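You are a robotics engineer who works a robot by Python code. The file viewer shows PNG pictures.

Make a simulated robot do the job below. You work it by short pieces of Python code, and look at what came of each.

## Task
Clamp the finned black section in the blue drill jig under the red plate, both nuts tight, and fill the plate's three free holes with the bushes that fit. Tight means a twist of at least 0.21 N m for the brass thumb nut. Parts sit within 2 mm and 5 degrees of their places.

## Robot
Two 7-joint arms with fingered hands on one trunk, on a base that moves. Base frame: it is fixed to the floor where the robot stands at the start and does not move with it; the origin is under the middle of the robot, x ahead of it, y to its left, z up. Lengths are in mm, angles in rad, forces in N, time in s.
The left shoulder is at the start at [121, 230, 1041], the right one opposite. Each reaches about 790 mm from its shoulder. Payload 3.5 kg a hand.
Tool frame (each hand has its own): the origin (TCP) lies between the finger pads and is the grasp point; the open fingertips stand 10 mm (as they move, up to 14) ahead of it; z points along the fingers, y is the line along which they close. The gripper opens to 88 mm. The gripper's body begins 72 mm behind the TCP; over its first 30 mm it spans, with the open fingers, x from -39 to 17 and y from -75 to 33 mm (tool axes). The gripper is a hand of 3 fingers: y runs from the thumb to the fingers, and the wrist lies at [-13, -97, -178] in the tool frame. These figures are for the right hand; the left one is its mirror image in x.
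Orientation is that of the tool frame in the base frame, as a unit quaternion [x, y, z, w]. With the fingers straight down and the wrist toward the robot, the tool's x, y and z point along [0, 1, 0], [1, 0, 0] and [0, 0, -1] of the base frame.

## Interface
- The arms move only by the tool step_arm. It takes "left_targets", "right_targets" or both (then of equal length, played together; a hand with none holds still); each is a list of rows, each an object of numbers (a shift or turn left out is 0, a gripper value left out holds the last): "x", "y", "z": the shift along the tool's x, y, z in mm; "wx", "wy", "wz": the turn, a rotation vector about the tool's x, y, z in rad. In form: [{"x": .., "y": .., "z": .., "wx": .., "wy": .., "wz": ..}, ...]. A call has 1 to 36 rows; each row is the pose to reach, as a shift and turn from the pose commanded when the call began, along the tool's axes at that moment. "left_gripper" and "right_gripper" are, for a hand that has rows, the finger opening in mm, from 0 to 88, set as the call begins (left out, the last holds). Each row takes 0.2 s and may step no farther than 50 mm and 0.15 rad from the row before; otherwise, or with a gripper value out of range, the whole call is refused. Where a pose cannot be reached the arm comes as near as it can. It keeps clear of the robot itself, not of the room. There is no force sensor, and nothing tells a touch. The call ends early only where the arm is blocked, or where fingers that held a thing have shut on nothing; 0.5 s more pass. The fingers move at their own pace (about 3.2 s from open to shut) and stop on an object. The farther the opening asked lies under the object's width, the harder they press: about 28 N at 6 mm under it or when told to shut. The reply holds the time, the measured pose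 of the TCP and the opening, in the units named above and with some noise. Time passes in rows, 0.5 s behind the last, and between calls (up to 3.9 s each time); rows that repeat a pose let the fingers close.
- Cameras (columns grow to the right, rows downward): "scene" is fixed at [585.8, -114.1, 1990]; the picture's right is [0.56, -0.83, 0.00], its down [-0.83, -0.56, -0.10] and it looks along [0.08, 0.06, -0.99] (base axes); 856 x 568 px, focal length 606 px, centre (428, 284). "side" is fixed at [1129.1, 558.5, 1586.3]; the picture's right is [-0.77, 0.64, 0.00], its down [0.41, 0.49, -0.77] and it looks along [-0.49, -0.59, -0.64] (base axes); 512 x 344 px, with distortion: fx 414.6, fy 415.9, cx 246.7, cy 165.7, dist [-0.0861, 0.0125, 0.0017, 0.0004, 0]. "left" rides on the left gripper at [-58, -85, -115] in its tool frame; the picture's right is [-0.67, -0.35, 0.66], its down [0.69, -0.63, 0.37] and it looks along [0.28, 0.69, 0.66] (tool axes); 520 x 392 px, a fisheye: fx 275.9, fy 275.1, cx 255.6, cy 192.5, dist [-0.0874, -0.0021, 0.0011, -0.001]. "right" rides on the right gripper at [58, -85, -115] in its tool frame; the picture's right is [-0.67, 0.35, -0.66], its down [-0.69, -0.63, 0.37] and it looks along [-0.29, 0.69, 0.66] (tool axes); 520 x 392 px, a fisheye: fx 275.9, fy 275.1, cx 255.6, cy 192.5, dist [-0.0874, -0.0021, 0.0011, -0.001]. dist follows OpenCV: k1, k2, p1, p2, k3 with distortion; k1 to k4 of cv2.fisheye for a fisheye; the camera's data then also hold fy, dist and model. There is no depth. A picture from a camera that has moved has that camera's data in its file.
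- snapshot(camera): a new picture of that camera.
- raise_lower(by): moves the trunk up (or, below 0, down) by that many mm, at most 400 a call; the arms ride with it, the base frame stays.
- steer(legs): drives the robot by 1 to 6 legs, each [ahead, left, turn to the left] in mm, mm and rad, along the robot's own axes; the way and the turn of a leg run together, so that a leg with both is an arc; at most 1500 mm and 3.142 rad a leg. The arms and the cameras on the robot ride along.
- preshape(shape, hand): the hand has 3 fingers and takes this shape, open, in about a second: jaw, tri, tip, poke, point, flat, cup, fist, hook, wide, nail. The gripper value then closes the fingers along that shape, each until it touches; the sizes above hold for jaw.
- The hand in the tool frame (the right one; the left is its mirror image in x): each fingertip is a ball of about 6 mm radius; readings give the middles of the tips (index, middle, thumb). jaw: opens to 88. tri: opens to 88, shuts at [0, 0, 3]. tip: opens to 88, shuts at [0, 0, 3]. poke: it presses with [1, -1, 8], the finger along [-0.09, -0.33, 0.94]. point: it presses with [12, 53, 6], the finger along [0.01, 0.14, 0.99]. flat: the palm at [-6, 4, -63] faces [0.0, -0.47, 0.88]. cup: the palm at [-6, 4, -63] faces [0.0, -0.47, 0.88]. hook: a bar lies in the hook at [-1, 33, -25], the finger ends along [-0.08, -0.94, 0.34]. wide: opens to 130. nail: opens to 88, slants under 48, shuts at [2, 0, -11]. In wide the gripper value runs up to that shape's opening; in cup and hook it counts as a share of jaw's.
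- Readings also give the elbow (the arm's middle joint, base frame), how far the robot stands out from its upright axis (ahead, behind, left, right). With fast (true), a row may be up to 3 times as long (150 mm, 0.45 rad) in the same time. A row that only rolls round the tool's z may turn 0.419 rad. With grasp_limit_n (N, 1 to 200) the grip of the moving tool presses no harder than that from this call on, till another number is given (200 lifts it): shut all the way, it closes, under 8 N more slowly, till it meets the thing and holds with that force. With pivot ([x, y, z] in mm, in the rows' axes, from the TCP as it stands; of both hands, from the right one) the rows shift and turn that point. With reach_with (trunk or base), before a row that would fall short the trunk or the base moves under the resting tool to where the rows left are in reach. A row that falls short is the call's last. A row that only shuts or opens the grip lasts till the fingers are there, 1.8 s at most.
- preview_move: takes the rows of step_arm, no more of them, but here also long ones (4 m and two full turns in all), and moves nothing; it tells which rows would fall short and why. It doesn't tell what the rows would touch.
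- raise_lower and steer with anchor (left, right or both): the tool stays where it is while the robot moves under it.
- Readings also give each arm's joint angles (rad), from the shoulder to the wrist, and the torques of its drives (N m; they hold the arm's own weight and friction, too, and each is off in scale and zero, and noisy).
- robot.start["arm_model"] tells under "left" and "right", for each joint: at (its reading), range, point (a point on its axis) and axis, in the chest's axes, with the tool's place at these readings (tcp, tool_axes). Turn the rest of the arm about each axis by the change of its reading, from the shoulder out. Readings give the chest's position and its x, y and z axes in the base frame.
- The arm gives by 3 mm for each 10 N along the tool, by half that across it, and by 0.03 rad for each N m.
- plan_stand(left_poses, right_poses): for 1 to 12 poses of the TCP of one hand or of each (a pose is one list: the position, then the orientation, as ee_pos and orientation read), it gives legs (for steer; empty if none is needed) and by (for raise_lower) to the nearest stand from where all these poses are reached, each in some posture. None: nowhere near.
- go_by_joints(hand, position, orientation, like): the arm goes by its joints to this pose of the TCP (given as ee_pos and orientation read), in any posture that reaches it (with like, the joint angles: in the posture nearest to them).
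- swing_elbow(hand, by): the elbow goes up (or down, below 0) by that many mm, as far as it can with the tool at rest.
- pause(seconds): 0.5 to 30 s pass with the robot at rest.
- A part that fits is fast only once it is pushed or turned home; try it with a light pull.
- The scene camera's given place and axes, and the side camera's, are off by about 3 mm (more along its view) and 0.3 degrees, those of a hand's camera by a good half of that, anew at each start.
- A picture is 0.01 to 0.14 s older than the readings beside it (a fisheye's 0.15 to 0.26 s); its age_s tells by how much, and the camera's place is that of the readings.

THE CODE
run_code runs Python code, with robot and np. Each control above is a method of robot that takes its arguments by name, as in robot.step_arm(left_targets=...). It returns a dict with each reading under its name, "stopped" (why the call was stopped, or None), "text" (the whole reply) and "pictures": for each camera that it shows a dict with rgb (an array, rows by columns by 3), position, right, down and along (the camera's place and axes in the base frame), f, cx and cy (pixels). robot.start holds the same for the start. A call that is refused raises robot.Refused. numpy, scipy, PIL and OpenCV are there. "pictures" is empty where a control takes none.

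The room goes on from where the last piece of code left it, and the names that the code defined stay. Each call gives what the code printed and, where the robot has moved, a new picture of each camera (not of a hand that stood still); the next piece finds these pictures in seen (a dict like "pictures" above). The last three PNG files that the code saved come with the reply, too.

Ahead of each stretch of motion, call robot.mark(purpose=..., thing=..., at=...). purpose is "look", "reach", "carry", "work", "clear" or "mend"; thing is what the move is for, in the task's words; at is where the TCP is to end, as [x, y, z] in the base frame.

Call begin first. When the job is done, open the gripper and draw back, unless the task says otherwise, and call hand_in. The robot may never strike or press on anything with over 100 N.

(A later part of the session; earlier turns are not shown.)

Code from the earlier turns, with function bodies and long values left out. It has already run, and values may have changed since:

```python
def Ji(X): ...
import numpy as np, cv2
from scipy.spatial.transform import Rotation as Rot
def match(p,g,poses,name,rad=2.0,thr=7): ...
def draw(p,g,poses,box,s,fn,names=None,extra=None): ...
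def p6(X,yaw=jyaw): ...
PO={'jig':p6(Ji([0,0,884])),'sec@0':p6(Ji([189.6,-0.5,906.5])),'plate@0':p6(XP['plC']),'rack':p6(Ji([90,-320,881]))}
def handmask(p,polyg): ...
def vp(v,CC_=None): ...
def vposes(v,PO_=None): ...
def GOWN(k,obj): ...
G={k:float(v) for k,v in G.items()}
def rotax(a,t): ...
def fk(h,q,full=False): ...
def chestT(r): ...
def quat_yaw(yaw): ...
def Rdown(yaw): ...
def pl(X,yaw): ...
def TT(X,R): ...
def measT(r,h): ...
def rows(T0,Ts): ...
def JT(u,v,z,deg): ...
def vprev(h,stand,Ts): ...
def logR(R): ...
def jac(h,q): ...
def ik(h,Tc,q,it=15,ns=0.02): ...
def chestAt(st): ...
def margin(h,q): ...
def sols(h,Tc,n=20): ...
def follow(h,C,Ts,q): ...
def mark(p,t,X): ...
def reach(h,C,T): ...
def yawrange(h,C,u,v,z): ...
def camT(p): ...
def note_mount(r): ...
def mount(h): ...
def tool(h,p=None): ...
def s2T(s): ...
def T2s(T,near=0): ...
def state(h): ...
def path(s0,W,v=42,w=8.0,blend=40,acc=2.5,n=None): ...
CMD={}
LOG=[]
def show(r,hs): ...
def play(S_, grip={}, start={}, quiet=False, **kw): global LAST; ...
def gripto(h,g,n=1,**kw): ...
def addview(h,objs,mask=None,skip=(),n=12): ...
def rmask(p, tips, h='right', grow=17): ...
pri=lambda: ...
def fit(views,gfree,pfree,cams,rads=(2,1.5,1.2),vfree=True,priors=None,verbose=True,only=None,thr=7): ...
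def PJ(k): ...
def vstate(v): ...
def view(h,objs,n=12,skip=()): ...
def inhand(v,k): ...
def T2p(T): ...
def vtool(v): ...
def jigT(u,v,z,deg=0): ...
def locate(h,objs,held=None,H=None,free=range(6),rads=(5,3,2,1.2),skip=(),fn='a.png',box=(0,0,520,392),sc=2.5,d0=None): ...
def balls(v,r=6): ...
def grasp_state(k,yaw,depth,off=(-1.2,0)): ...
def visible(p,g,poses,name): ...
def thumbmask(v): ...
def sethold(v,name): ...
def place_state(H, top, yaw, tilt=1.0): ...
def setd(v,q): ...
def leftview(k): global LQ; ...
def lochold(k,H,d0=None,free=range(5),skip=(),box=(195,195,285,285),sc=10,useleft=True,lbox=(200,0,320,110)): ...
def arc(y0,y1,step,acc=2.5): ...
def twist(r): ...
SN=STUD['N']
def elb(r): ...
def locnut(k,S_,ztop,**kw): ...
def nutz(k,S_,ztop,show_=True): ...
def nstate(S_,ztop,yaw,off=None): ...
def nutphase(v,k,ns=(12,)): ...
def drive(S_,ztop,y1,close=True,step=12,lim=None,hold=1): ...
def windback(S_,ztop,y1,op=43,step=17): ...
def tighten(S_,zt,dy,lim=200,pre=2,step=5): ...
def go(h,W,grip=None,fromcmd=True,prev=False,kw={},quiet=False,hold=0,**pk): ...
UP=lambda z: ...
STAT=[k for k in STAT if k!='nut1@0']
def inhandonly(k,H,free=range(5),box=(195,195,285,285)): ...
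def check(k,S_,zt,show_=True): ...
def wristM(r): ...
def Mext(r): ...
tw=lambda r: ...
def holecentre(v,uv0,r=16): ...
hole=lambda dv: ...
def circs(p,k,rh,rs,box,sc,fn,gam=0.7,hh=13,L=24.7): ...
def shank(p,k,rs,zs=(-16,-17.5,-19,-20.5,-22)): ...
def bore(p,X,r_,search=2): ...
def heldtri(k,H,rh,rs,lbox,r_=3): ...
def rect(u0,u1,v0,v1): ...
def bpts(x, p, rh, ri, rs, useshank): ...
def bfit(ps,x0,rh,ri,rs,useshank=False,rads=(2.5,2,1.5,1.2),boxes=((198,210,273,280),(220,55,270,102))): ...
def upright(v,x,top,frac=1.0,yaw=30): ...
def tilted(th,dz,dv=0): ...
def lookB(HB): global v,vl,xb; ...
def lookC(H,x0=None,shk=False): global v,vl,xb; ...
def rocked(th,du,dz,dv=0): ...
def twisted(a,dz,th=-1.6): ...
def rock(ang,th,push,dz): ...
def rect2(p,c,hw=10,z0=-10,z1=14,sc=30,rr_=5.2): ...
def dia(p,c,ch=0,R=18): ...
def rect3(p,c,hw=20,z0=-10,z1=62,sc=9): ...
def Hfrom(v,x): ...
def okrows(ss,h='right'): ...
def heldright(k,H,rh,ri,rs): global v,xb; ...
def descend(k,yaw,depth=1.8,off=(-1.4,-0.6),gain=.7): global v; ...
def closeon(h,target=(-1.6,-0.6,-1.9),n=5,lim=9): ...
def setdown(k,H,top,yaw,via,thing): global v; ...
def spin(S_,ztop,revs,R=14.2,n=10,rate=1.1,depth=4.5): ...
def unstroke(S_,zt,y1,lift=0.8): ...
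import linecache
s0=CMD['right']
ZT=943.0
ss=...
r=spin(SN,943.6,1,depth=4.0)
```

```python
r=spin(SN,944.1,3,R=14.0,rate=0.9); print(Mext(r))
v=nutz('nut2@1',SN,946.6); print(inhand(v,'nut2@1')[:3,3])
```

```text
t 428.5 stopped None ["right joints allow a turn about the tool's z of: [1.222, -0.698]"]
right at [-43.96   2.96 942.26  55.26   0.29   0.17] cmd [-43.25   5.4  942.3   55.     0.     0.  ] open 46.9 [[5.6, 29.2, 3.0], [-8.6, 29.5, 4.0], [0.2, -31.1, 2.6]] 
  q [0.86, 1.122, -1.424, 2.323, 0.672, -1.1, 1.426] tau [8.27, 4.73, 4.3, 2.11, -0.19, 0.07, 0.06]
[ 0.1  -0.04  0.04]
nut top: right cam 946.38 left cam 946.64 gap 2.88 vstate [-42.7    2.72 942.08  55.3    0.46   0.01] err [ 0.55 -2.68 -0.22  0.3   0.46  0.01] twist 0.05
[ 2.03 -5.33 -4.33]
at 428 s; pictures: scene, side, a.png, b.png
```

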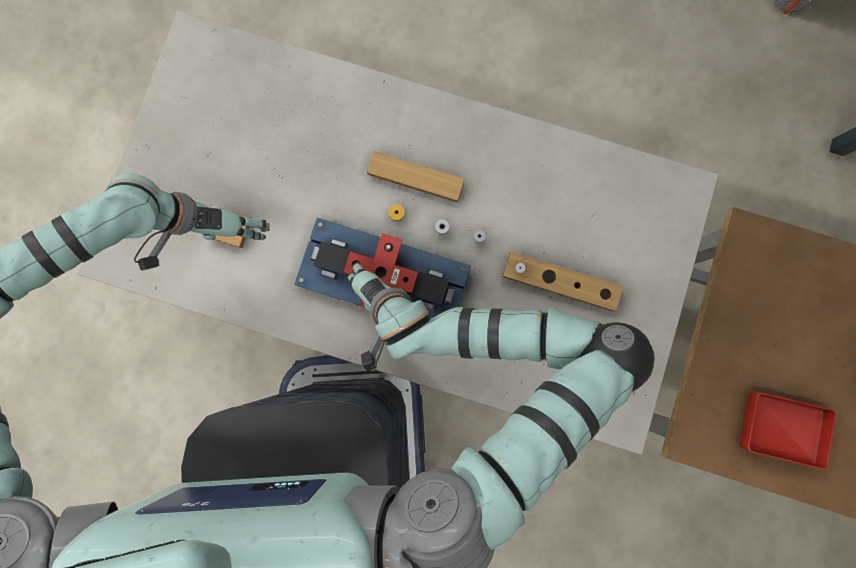

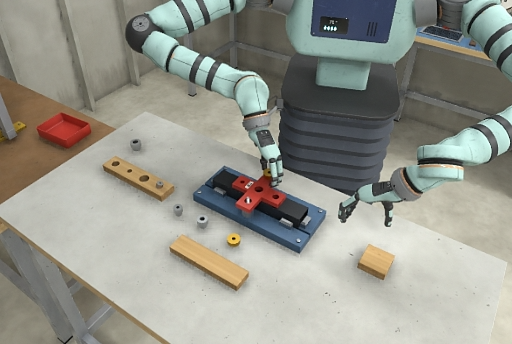

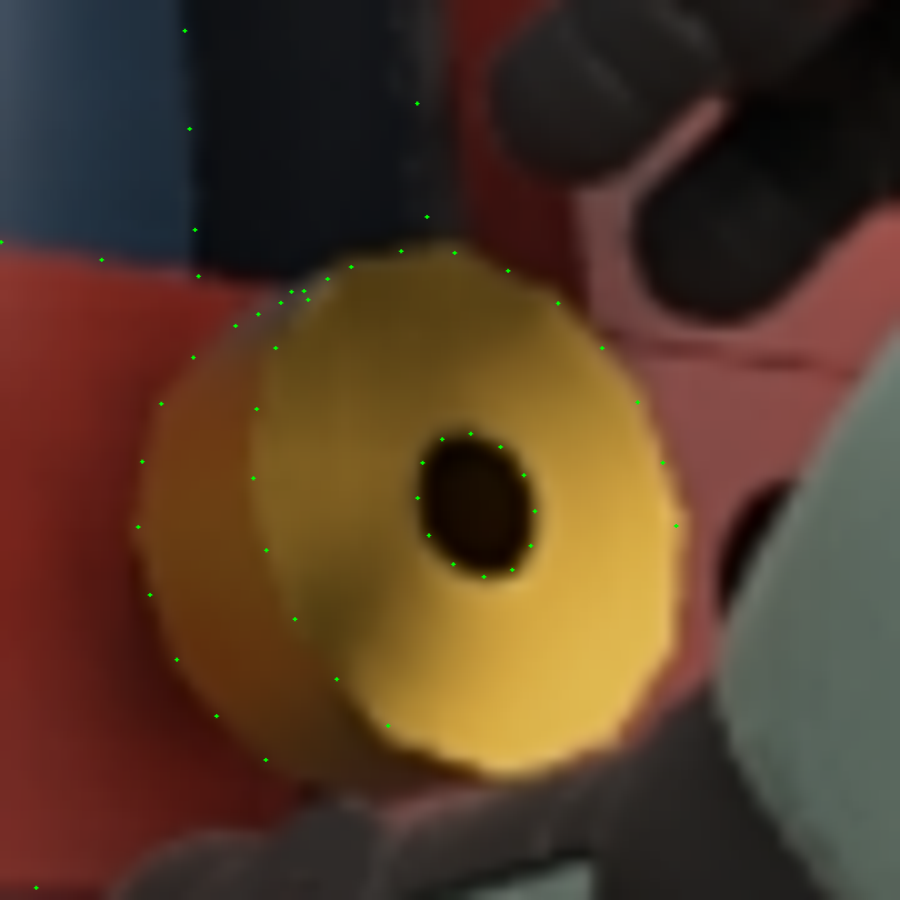

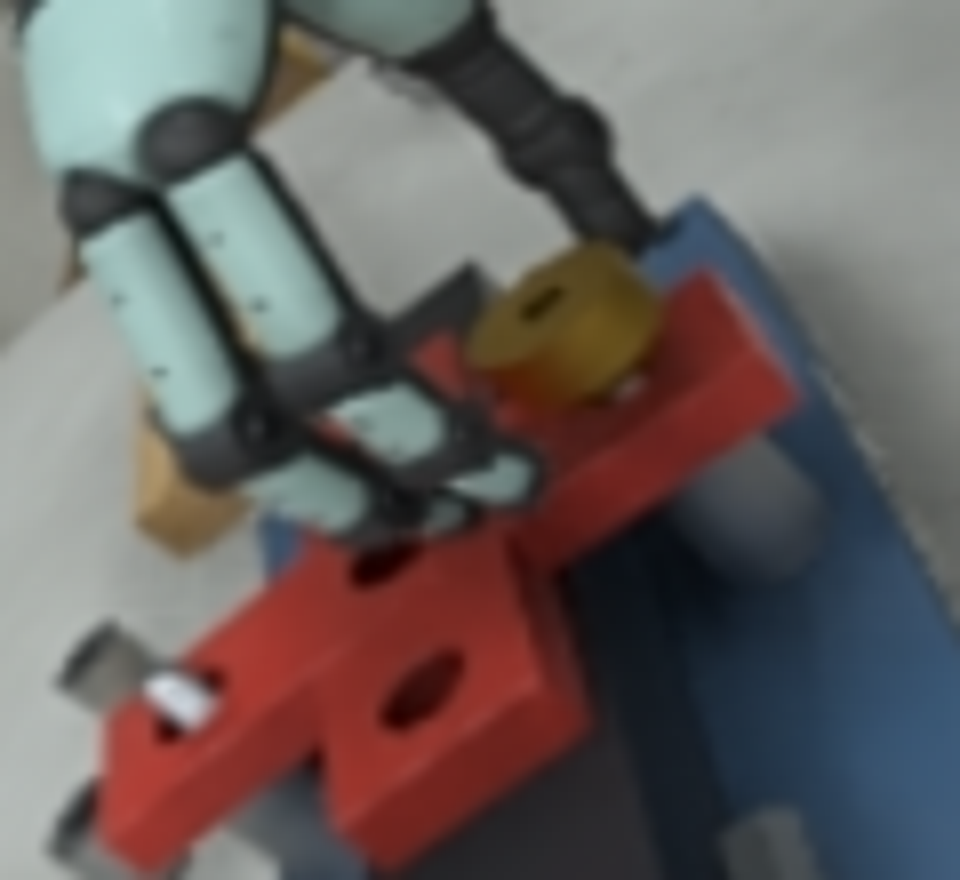

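```python
r=spin(SN,946.5,2,R=14.0,rate=0.85,depth=4.8); print(Mext(r))
v=nutz('nut2@1',SN,948.1); print(inhand(v,'nut2@1')[:3,3])
OFF=(-1.8,-0.6)
ss=[nstate(SN,948,y) for y in (40,25,10,24,36,48,60,72,84,96,108,120,135,150,170,190,210,230,250,265,280)]
okrows(ss)
for i,L in enumerate(LOG[:60]): print(i,L['time'],np.round(L['cmd'].get('right',[0]*4)[:4],1),np.round(L['cmd'].get('left',[0]*4)[:4],1),L['right_opening'],L['left_opening'])
```

```text
t 433.2 stopped None ["right joints allow a turn about the tool's z of: [1.047, -0.698]"]
right at [-44.66   6.49 943.55  55.03   0.2    0.2 ] cmd [-43.25   5.4  943.4   55.     0.     0.  ] open 46.5 [[5.6, 29.2, 3.0], [-8.6, 29.5, 4.0], [0.8, -30.0, 2.8]] 
  q [0.878, 1.114, -1.442, 2.325, 0.67, -1.112, 1.45] tau [8.4, 4.63, 4.25, 1.91, -0.2, 0.1, 0.04]
[ 0.08 -0.01 -0.01]
nut top: right cam 948.09 left cam 948.24 gap 4.59 vstate [-44.35   4.65 943.    55.09   0.36   0.06] err [-1.11 -0.75 -0.4   0.09  0.36  0.06] twist 0.01
[-0.44 -5.98 -5.12]
every row is in reach
0 10.0 [189. -20. 901.   0.] [0 0 0 0] 62.9 87.6
1 11.7 [189.8 -19.8 900.9   0. ] [0 0 0 0] 34.2 87.6
2 12.7 [189.5 -20.  935.    0. ] [0 0 0 0] 33.3 87.6
3 19.1 [ -1.3  19.2 972.2 180.7] [0 0 0 0] 32.9 87.6
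4 20.4 [ -1.5  18.9 934.3 179.5] [0 0 0 0] 33.0 87.6
5 21.4 [ -1.9  19.9 922.3 181. ] [0 0 0 0] 32.7 87.6
6 22.4 [ -0.8  19.3 913.3 181.4] [0 0 0 0] 32.7 87.6
7 23.2 [ -1.1  19.1 903.3 181.4] [0 0 0 0] 32.3 87.6
8 24.7 [ -1.1  19.1 903.3 181.4] [0 0 0 0] 51.6 87.6
9 29.4 [ 112. -478.  965.   35.] [0 0 0 0] 50.7 87.6
10 32.9 [ 112. -478.  965.   35.] [  0.6 295.5 913.9 -46.1] 50.7 80.9
11 33.9 [ 112. -478.  965.   35.] [  0.3 295.6 892.6 -46.1] 50.7 80.9
12 35.6 [ 112. -478.  965.   35.] [  0.3 295.6 892.2 -46.1] 50.7 49.8
13 36.7 [ 112. -478.  965.   35.] [  0.3 295.6 922.2 -46.1] 50.7 48.8
14 39.4 [ 112. -478.  965.   35.] [ -1.4  -1.  953.5 -46.1] 50.7 49.1
15 40.3 [ 112. -478.  965.   35.] [ -0.7  -1.3 948.  -44.6] 50.7 49.2
16 42.1 [ 112. -478.  965.   35.] [ -0.7  -1.3 924.5 -44.1] 50.7 49.2
17 43.6 [ 112. -478.  965.   35.] [ -0.7  -1.3 924.5 -44.1] 50.7 79.0
18 45.9 [ 112. -478.  965.   35.] [-20. 250. 960. -70.] 50.7 77.2
19 47.4 [ 115.1 -485.9  876.1   35. ] [-20. 250. 960. -70.] 44.8 77.2
20 49.5 [ 115.1 -485.9  875.1   35. ] [-20. 250. 960. -70.] 17.3 77.2
21 56.2 [-48.8  -0.9 958.4 225. ] [-20. 250. 960. -70.] 16.0 77.2
22 57.0 [-50.6   1.7 952.8 225. ] [-20. 250. 960. -70.] 15.7 77.2
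23 58.1 [-51.9   2.8 946.7 225. ] [-20. 250. 960. -70.] 15.6 77.2
24 59.1 [-49.8   2.1 946.7 225. ] [-20. 250. 960. -70.] 15.6 77.2
25 62.9 [-44.9   0.9 944.6 105. ] [-20. 250. 960. -70.] 15.5 77.2
26 66.7 [-47.7  -3.4 943.2 -20. ] [-20. 250. 960. -70.] 15.5 77.2
27 72.1 [-47.4  -0.5 945.2 280. ] [-20. 250. 960. -70.] 44.6 77.2
28 78.5 [-47.4  -0.5 943.9   0. ] [-20. 250. 960. -70.] 19.2 77.2
29 84.7 [-47.4  -0.5 944.3 280. ] [-20. 250. 960. -70.] 42.8 77.2
30 92.2 [-47.4  -0.5 943.3   0. ] [-20. 250. 960. -70.] 17.5 77.2
31 98.4 [-47.4  -0.5 943.4 280. ] [-20. 250. 960. -70.] 42.9 77.2
32 105.9 [-47.4  -0.5 942.4   0. ] [-20. 250. 960. -70.] 17.7 77.2
33 112.2 [-47.4  -0.5 942.7 285. ] [-20. 250. 960. -70.] 43.1 77.2
34 117.6 [-47.4  -0.5 942.1 120. ] [-20. 250. 960. -70.] 15.7 77.2
35 119.8 [-49.3  -1.3 942.1 120. ] [-20. 250. 960. -70.] 44.4 77.2
36 126.2 [-47.5   1.5 941.6  12. ] [-20. 250. 960. -70.] 21.2 77.2
37 131.9 [-45.4  -0.7 941.7 275. ] [-20. 250. 960. -70.] 43.5 77.2
38 137.4 [-48.9  -1.9 941.2 140. ] [-20. 250. 960. -70.] 20.6 77.2
39 139.2 [-49.4  -0.4 941.1  95. ] [-20. 250. 960. -70.] 20.7 77.2
40 140.9 [-48.7   1.  940.9  50. ] [-20. 250. 960. -70.] 21.0 77.2
41 142.6 [-48.3   1.3 941.   34. ] [-20. 250. 960. -70.] 16.4 77.2
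42 143.9 [-47.7   1.5 941.   18. ] [-20. 250. 960. -70.] 15.6 77.2
43 145.3 [-43.7   4.5 977.   18. ] [-20. 250. 960. -70.] 46.5 77.2
44 148.8 [303.1 -56.9 876.4  14. ] [-20. 250. 960. -70.] 45.6 77.2
45 150.2 [303.1 -56.9 874.9  14. ] [-20. 250. 960. -70.] 22.2 77.2
46 156.8 [ 45.1  -4.7 957.9 228. ] [-20. 250. 960. -70.] 19.8 77.2
47 158.3 [ 48.   -4.1 952.4 228. ] [-20. 250. 960. -70.] 19.8 77.2
48 159.1 [ 48.   -4.1 945.4 228. ] [-20. 250. 960. -70.] 19.6 77.2
49 164.3 [ 45.8   3.1 943.8   0. ] [-20. 250. 960. -70.] 22.0 77.2
50 170.4 [ 46.3  -0.9 945.2 280. ] [-20. 250. 960. -70.] 42.3 77.2
51 177.5 [ 45.2   1.  944.2   0. ] [-20. 250. 960. -70.] 21.8 77.2
52 183.7 [ 46.3  -0.9 944.2 280. ] [-20. 250. 960. -70.] 42.6 77.2
53 190.8 [ 45.2   1.  943.3   0. ] [-20. 250. 960. -70.] 21.2 77.2
54 197.1 [ 46.3  -0.9 943.3 280. ] [-20. 250. 960. -70.] 42.2 77.2
55 204.3 [ 45.2   1.  942.3   0. ] [-20. 250. 960. -70.] 20.8 77.2
56 210.5 [ 46.3  -0.9 942.3 280. ] [-20. 250. 960. -70.] 42.2 77.2
57 218.0 [ 45.2   1.  941.3   0. ] [-20. 250. 960. -70.] 20.4 77.2
58 223.3 [ 45.1  -1.7 941.1 235. ] [-20. 250. 960. -70.] 43.3 77.2
59 227.1 [ 44.3  -1.7 941.  195. ] [-20. 250. 960. -70.] 20.4 77.2
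at 433 s; pictures: scene, side, a.png, b.png
```

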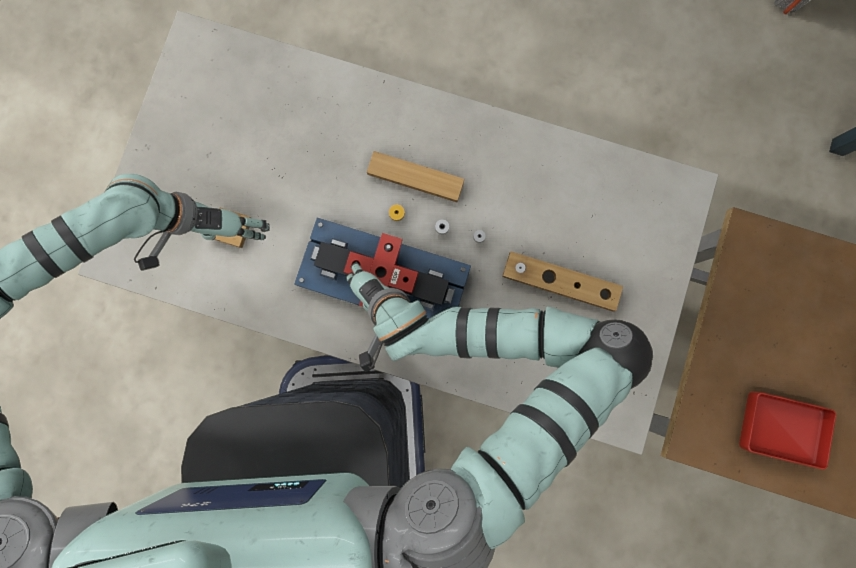

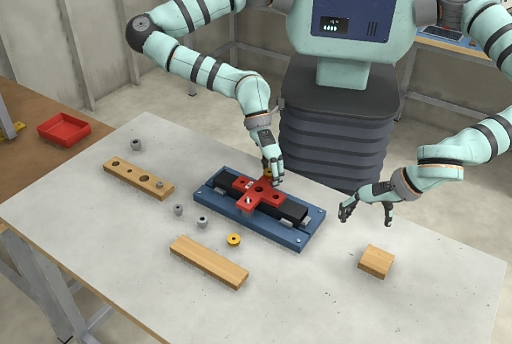

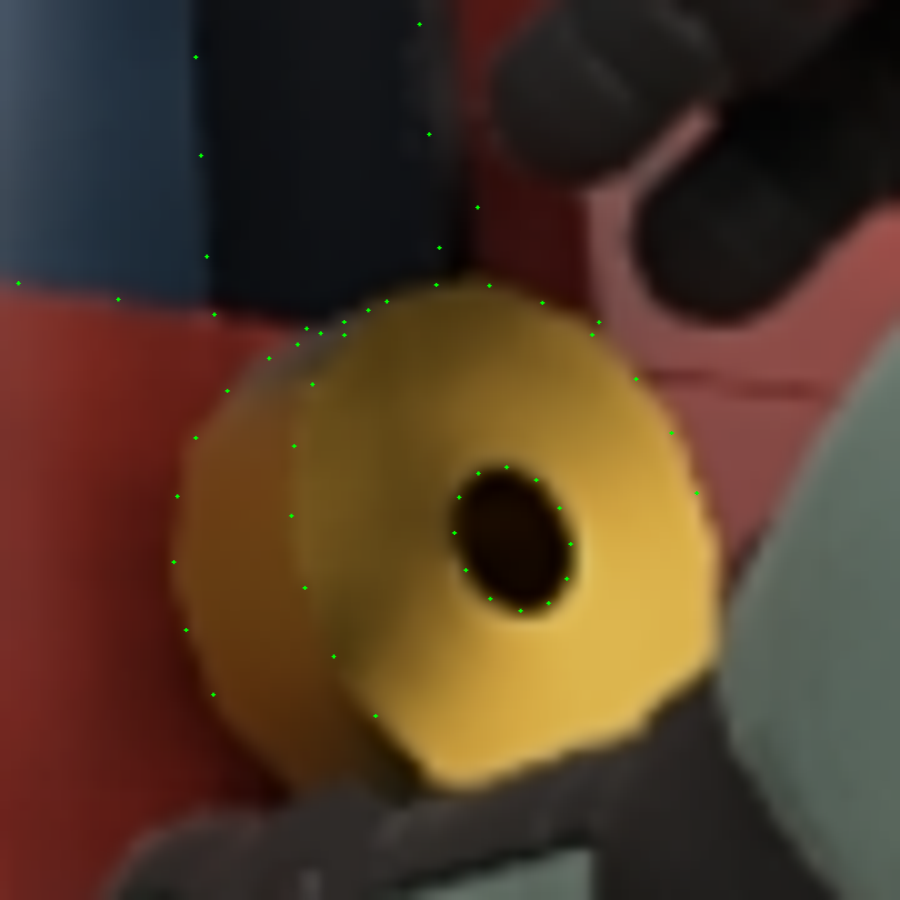

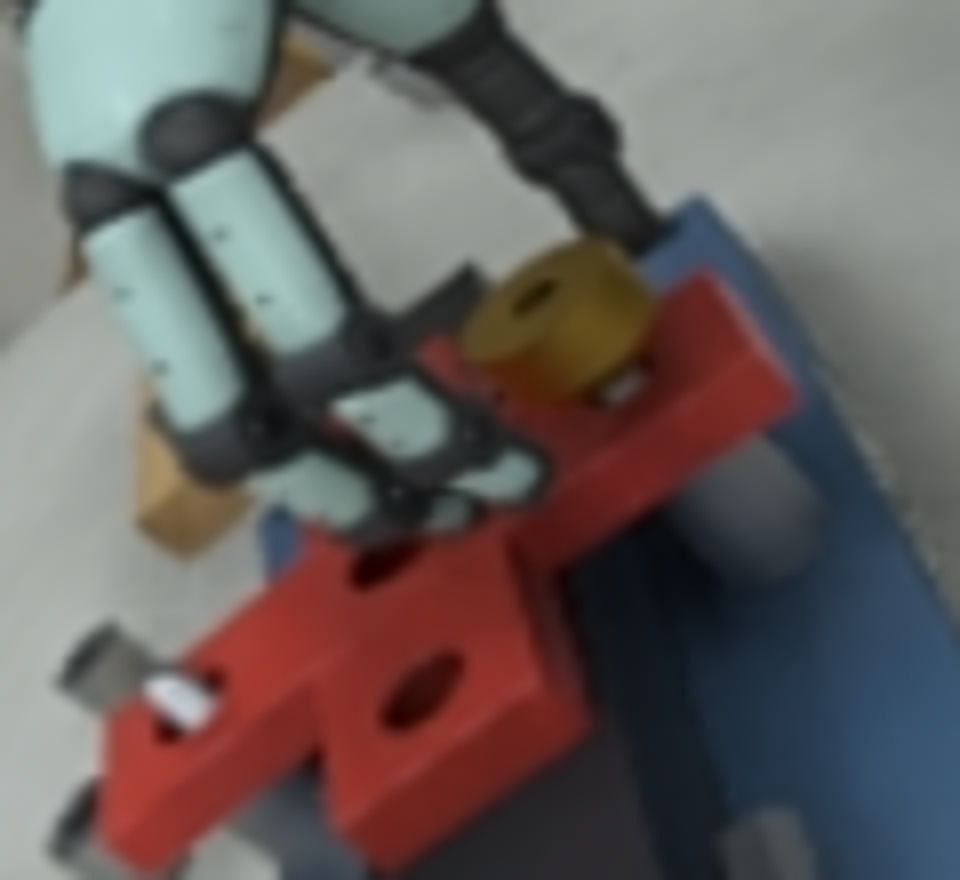

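```python
s0=CMD['right']; OFF=(-1.8,-0.6); ZT=948.0
ss=[nstate(SN,ZT-1,52,(-.8,-3.5))]+[nstate(SN,ZT,y) for y in (44,32,20,12,10)]
r=play({'right':ss},{'right':41},{'right':s0})
v=nutz('nut2@1',SN,948.1,False); h=inhand(v,'nut2@1')[:3,3]; print(h)
if abs(h[0]+1.5)<2.2:
    r=unstroke(SN,ZT,280,lift=0.5); print(Mext(r))
    v=nutz('nut2@1',SN,950.5); print(inhand(v,'nut2@1')[:3,3])
```

```text
t 434.9 stopped None ["right joints allow a turn about the tool's z of: [0.349, -1.571]"]
right at [-47.96   2.68 946.32  10.18   0.14   0.14] cmd [-47.13   1.34 945.4   10.     0.     0.  ] open 41.0 [[4.7, 27.4, 2.9], [-8.4, 25.6, 3.3], [0.0, -26.8, 2.2]] 
  q [0.688, 0.82, -1.251, 2.346, 0.958, -2.143, 2.426] tau [7.56, 3.11, 3.72, 2.39, -0.41, -0.06, 0.0]
nut top: right cam 948.50 left cam 948.24 gap 5.00 vstate [-47.75   1.52 946.08  10.16   0.19   0.26] err [-0.62  0.18  0.68  0.16  0.19  0.26] twist -0.08
[-2.07 -0.04 -2.43]
t 442.3 stopped None ["right joints allow a turn about the tool's z of: [4.887, -1.396]"]
right at [-45.61  -1.12 949.63 280.24  -0.19   0.36] cmd [-45.53  -0.81 948.64 280.     0.     0.  ] open 21.1 [[5.2, 14.3, 3.0], [-9.1, 15.9, 3.5], [0.0, -18.8, 1.9]] 
  q [1.97, 0.264, -2.351, 1.873, -1.527, 1.253, -0.192] tau [10.83, 4.06, 2.61, -0.79, 0.29, 0.32, -0.06]
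[ 0.03 -0.38  0.15]
nut top: right cam 951.41 left cam 951.19 gap 7.91 vstate [-45.35  -1.73 948.09 279.87   0.05   0.19] err [ 0.18 -0.92 -0.55 -0.13  0.05  0.19] twist -0.04
[-1.83 -1.53 -3.31]
at 442 s; pictures: scene, right, side, a.png, b.png
```

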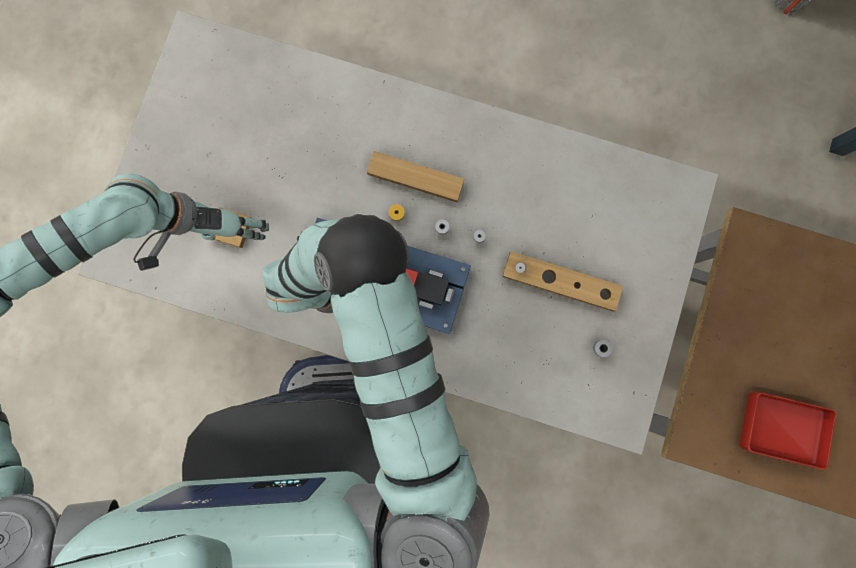

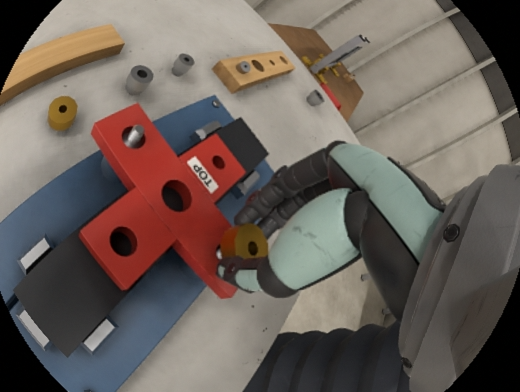

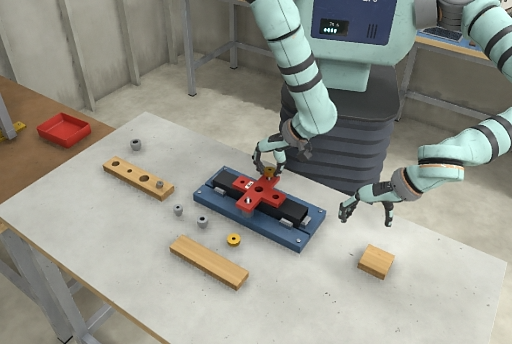

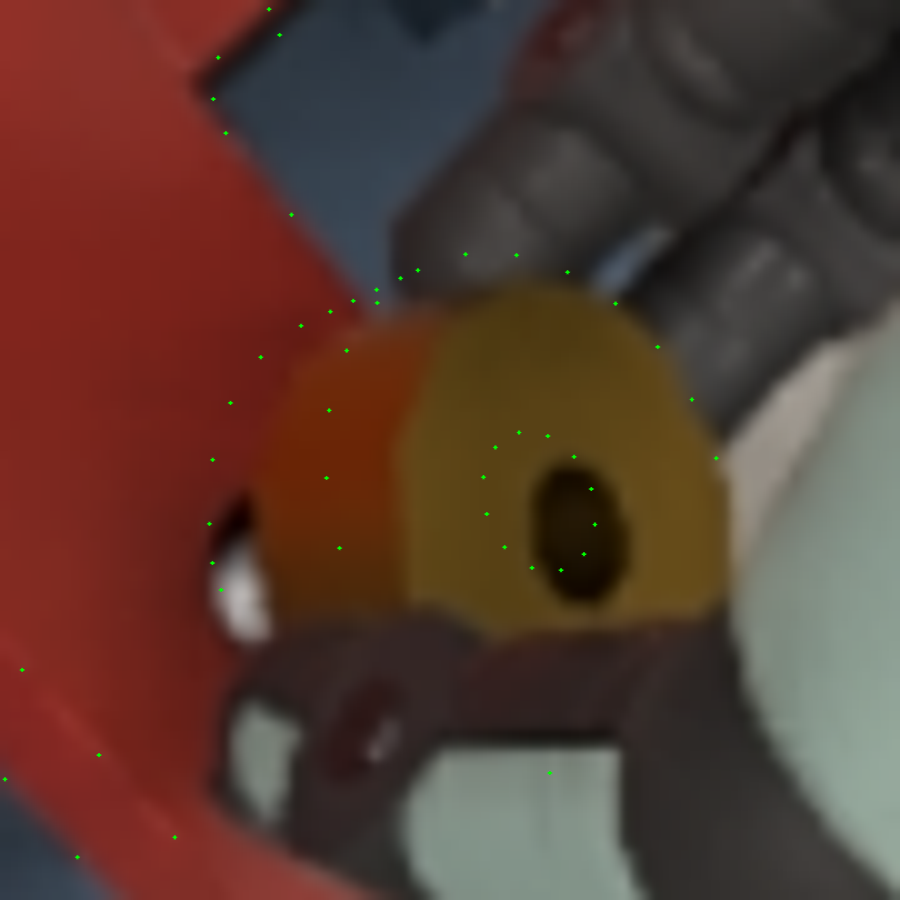

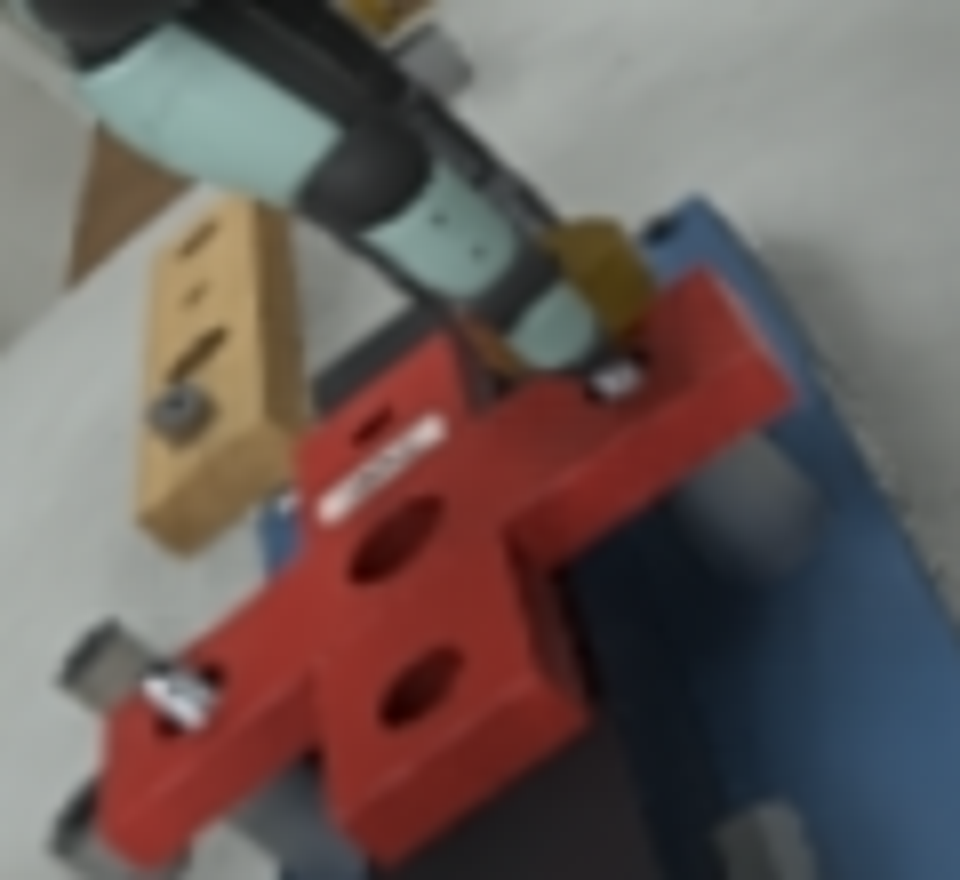

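```python
H0=TT([-3.5,-.7,-4.5],Rot.from_rotvec(np.radians([0,8,0])).as_matrix()@np.diag([1,-1,-1.]))
Hn2=inhandonly('nut2@1',H0); Hn2=inhandonly('nut2@1',Hn2); print(G['nr'],G['nh'],G['ni'])
```

```text
inhand [-5.16 -1.27 -3.09] [-9.8  0.5]
inhand [-5.03 -1.44 -3.36] [-9.91  0.96]
14.560736569105355 11.237973279235645 4.045430521931898
at 442 s; pictures: a.png
```

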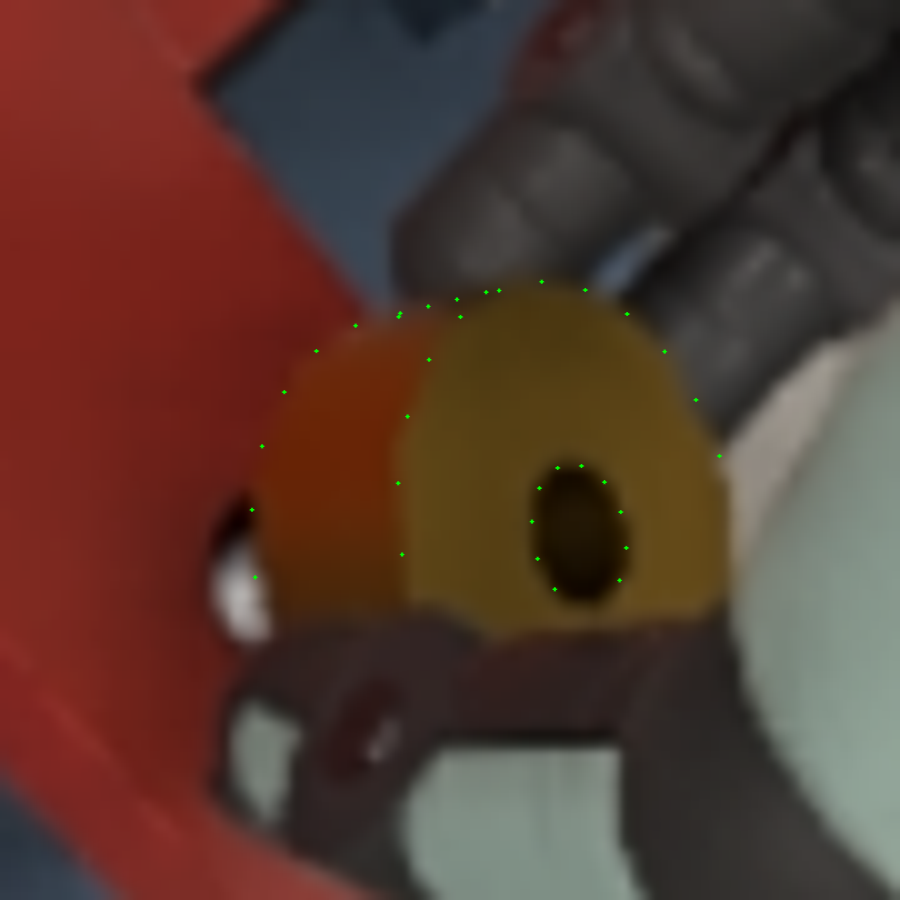

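```python
s0=CMD['right']
for top,yaw in (([118,65,877.5],135),([110,68,877.5],125),([0,-200,877.5],135),([-115,-60,877.5],160)):
    t=place_state(Hn2,top,yaw,1.0)+UP(-1.0)
    ss=list(path(s0,[s0+UP(6),s0+UP(28),np.r_[t[:2],t[2]+85,t[3:]],t+UP(5)],blend=30))+[t+UP(1.5),t,t]
    print(top,yaw,len(ss),t); okrows(ss)
print({k:round(float(x),2) for k,x in G.items()})
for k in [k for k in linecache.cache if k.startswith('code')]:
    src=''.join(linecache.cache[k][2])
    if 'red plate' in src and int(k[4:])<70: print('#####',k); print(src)
```

```text
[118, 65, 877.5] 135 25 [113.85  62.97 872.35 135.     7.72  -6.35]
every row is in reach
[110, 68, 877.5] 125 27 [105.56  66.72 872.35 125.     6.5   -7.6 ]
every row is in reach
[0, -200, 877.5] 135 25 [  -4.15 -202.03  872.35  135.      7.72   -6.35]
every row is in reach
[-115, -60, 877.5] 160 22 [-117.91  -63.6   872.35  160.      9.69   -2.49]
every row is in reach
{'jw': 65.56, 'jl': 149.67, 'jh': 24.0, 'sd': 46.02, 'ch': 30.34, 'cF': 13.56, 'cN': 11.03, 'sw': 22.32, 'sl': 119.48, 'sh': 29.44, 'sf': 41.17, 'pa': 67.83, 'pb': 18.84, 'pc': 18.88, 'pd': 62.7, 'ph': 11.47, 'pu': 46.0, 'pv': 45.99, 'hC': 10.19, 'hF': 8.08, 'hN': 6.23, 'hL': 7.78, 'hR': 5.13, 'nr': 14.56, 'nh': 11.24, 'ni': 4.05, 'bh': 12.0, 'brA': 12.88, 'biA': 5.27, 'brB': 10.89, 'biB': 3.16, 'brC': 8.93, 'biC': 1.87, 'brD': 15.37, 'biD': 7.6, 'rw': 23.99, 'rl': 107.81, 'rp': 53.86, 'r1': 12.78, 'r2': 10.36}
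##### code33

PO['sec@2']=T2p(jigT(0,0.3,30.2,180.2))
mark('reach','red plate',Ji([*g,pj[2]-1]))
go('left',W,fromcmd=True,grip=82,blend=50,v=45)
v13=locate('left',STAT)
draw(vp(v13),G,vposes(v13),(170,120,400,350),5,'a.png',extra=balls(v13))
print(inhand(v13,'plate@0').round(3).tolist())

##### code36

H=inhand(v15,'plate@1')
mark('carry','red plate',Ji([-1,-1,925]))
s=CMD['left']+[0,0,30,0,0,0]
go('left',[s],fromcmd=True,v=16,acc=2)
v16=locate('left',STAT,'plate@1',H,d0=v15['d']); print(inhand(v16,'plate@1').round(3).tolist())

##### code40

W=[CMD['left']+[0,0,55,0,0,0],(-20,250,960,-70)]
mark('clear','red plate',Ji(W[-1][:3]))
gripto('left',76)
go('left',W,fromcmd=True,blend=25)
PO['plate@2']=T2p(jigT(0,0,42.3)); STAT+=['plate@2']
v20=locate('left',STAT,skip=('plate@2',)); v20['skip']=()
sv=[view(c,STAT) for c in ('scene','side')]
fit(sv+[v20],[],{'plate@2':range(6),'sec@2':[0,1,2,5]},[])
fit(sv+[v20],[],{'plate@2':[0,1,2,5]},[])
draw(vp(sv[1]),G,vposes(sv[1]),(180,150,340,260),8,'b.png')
at 442 s; pictures: scene, side
```

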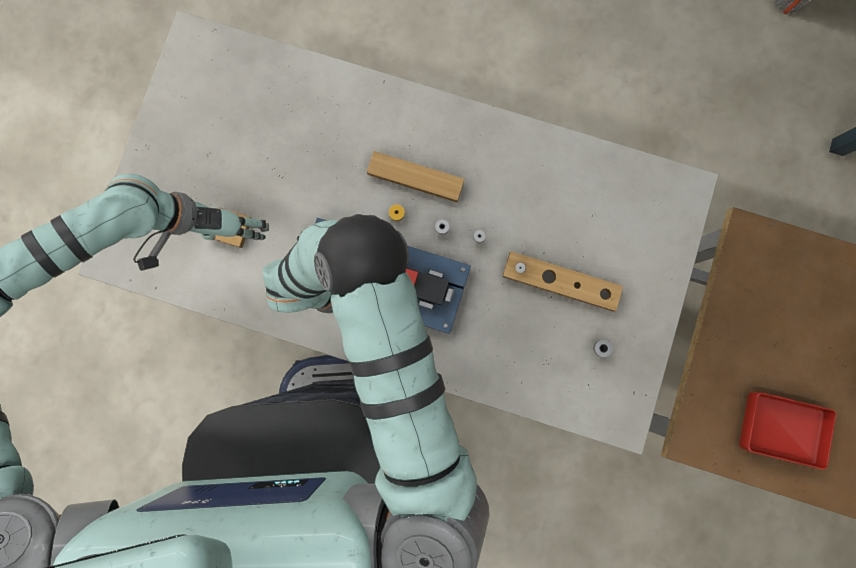

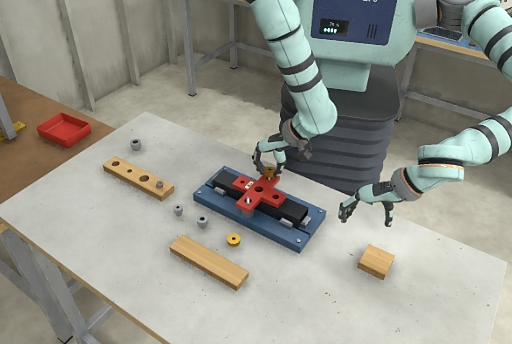

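```python
s0=CMD['right']; PO['nut2@3']=PO['nut2@1'].copy()
t=place_state(Hn2,[116,70,877.5],135,1.0)
ok=setdown('nut2@3',Hn2,[116,70,877.5],135,[s0+UP(6),s0+UP(28),[t[0]-4,t[1]-2,965,138,t[4],t[5]]],'brass thumb nut')
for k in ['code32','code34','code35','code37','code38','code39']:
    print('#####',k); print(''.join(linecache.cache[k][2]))
```

```text
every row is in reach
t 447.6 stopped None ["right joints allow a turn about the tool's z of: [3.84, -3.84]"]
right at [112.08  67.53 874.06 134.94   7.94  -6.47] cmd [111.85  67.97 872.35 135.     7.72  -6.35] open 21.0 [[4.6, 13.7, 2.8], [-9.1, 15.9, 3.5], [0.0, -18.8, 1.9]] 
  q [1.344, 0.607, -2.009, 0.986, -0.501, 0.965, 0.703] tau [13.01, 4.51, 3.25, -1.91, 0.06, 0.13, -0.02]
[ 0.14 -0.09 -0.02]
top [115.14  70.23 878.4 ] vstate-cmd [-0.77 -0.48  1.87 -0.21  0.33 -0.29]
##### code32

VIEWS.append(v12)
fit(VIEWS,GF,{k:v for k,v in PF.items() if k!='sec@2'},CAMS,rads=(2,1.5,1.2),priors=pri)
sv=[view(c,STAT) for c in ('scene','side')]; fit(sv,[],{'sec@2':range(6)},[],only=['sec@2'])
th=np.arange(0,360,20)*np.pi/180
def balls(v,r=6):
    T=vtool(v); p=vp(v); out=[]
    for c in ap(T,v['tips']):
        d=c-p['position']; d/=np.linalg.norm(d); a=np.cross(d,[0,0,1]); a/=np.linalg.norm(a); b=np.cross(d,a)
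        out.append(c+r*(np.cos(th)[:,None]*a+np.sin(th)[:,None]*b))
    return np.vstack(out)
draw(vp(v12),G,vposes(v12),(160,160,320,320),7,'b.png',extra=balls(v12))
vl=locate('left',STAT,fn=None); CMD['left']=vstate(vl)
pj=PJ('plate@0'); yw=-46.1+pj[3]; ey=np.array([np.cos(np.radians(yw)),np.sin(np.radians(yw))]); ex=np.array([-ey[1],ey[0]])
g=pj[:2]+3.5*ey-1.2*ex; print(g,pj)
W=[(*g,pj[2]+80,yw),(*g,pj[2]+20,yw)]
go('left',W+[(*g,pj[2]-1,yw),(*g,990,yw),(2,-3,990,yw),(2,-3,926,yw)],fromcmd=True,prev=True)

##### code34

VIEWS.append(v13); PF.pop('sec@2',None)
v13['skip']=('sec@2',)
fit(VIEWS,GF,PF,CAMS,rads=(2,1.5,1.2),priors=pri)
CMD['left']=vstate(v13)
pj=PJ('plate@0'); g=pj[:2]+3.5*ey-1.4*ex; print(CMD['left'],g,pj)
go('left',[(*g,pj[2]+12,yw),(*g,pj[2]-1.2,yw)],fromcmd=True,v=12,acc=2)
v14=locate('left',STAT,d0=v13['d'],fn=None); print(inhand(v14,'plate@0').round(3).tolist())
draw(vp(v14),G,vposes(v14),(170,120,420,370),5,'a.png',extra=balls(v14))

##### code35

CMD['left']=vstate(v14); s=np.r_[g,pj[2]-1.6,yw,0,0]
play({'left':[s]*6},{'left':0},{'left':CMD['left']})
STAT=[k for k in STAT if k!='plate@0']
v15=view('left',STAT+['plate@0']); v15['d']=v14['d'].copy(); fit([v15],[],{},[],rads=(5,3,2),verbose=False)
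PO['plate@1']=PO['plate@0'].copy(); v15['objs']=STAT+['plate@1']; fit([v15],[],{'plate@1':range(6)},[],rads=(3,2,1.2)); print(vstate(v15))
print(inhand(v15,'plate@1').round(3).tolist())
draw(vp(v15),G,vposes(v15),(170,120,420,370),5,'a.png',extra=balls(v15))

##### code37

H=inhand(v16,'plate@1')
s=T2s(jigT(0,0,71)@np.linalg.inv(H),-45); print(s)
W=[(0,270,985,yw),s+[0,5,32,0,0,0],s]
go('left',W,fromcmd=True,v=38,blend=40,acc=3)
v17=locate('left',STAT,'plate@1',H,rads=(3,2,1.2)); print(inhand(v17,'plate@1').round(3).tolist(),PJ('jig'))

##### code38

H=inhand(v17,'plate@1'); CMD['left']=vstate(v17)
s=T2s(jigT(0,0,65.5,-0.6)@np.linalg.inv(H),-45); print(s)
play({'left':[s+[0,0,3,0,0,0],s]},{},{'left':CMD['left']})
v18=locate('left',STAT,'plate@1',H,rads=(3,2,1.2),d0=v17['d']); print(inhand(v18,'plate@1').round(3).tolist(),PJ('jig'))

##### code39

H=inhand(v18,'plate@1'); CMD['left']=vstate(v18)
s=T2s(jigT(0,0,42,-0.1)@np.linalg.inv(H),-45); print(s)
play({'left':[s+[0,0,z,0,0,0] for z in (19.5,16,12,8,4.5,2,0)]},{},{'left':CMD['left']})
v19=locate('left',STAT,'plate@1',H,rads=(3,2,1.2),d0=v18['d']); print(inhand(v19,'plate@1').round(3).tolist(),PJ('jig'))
at 448 s; pictures: scene, right, side, a.png
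```

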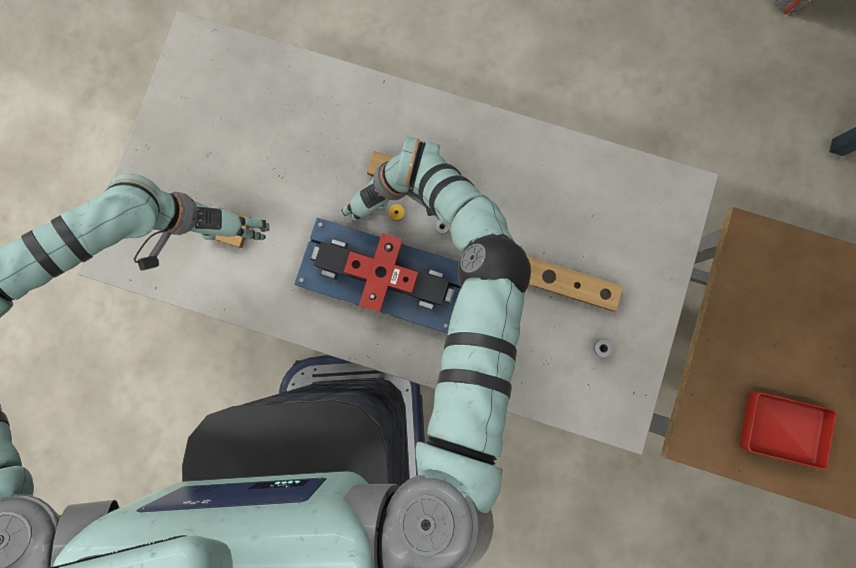

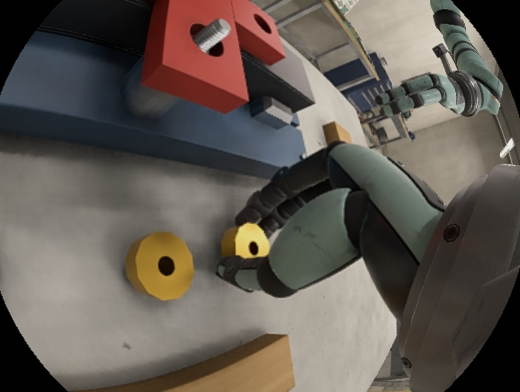

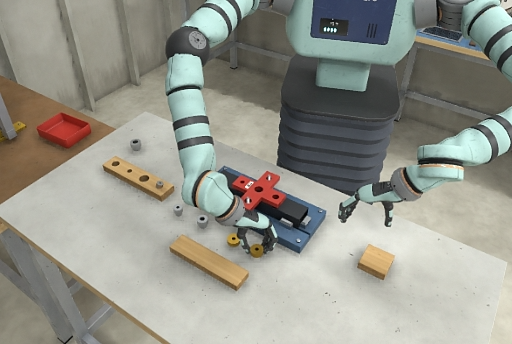

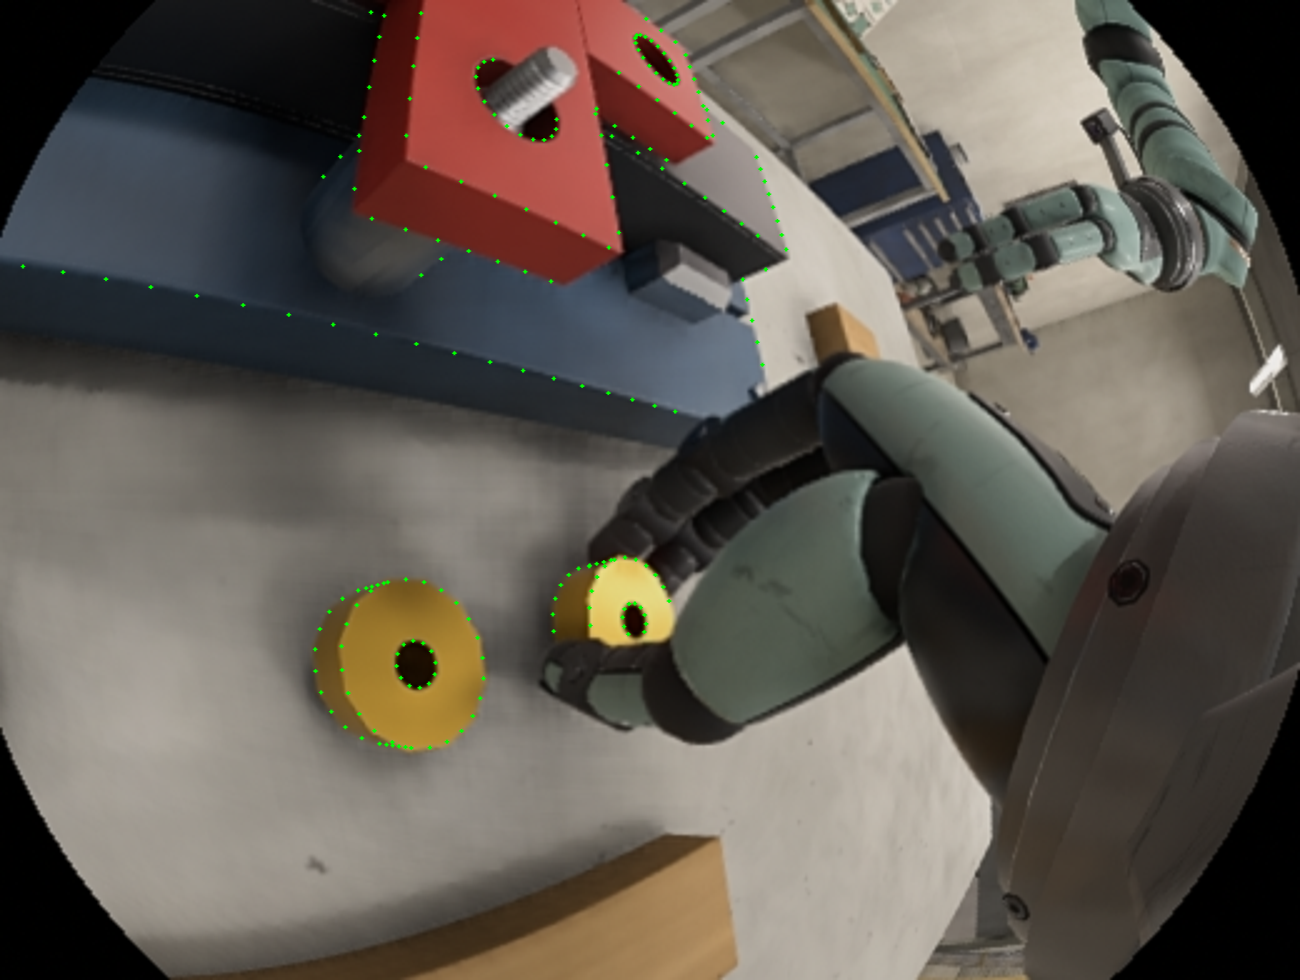

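```python
s0=CMD['right']; PO['nut2@3']=p6(Ji([115.2,70.2,877.5]))
g=grasp_state('plate@2',134.5,1.8,(-0.7,-3.0))
pre=[s0,s0,s0+UP(1),s0+UP(6),s0+UP(18)]
W=[np.r_[s0[:2],972,135,0,0],np.r_[g[:2]+[4,2],972,g[3:]],g+UP(21)]
ss=pre+list(path(pre[-1],W,blend=25)); ss.append(ss[-1]); print(np.round(ss)[4:])
ex_=[g,g+UP(28)]+[g+[0,0,28,-d,0,0] for d in (15,30,45,60,75,90)]+[g+[0,0,0,-90,0,0]]
if okrows(ss+ex_):
    mark('mend','red plate',Ji(g[:3]))
    r=play({'right':ss},{'right':82},{'right':s0}); STAT.append('nut2@3')
    v=locate('right',STAT,fn=None); fit([v],[],{'plate@2':[0,1,5]},[],rads=(2,1.5,1.2)); h=inhand(v,'plate@2')[:3,3]; print(h)
    draw(vp(v),G,vposes(v),(100,80,420,392),4,'a.png',extra=balls(v))
```

```text
[[112.  68. 890. 135.   8.  -6.]
 [112.  68. 907. 135.   6.  -5.]
 [112.  68. 940. 135.   3.  -3.]
 [ 96.  59. 971. 135.   0.  -0.]
 [ 61.  38. 972. 135.   0.   0.]
 [ 25.  18. 972. 135.   0.   0.]
 [ -1.   3. 963. 135.   0.   0.]
 [ -4.   1. 947. 134.   0.   0.]
 [ -4.   1. 947. 134.   0.   0.]]
every row is in reach
t 451.9 stopped None ["right joints allow a turn about the tool's z of: [2.443, -4.014]"]
right at [ -4.81   0.58 948.16 134.67  -0.23   0.37] cmd [ -4.06   1.09 946.7  134.5    0.     0.  ] open 79.1 [[5.2, 46.9, 3.4], [-8.9, 46.9, 2.7], [0.8, -47.7, 1.6]] 
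  q [1.658, 0.918, -2.229, 1.763, -0.51, 0.672, 1.073] tau [12.37, 4.14, 3.72, -0.72, 0.12, 0.18, 0.06]
n 300 mad px 0.186 [0.19]
 d right [ 2.06 -1.12 -2.76  3.88 -0.25 -0.38] in J [ 0.25 -0.46  3.59]
vstate [ -3.98   0.09 951.62 134.51  -0.28   0.23] cmd [ -4.06   1.09 946.7  134.5    0.     0.  ]
n 298 mad px 0.206 [0.21]
plate@2 [ -1.3   -0.94 927.5    0.46  -0.14  -0.15] sd [0.09 0.14 0.06]
 d right [ 1.14 -0.7  -2.85  2.34 -3.31  1.68] in J [ 0.45 -1.17  2.89]
[-1.42 -2.38 23.79]
at 452 s; pictures: scene, right, side, a.png
```

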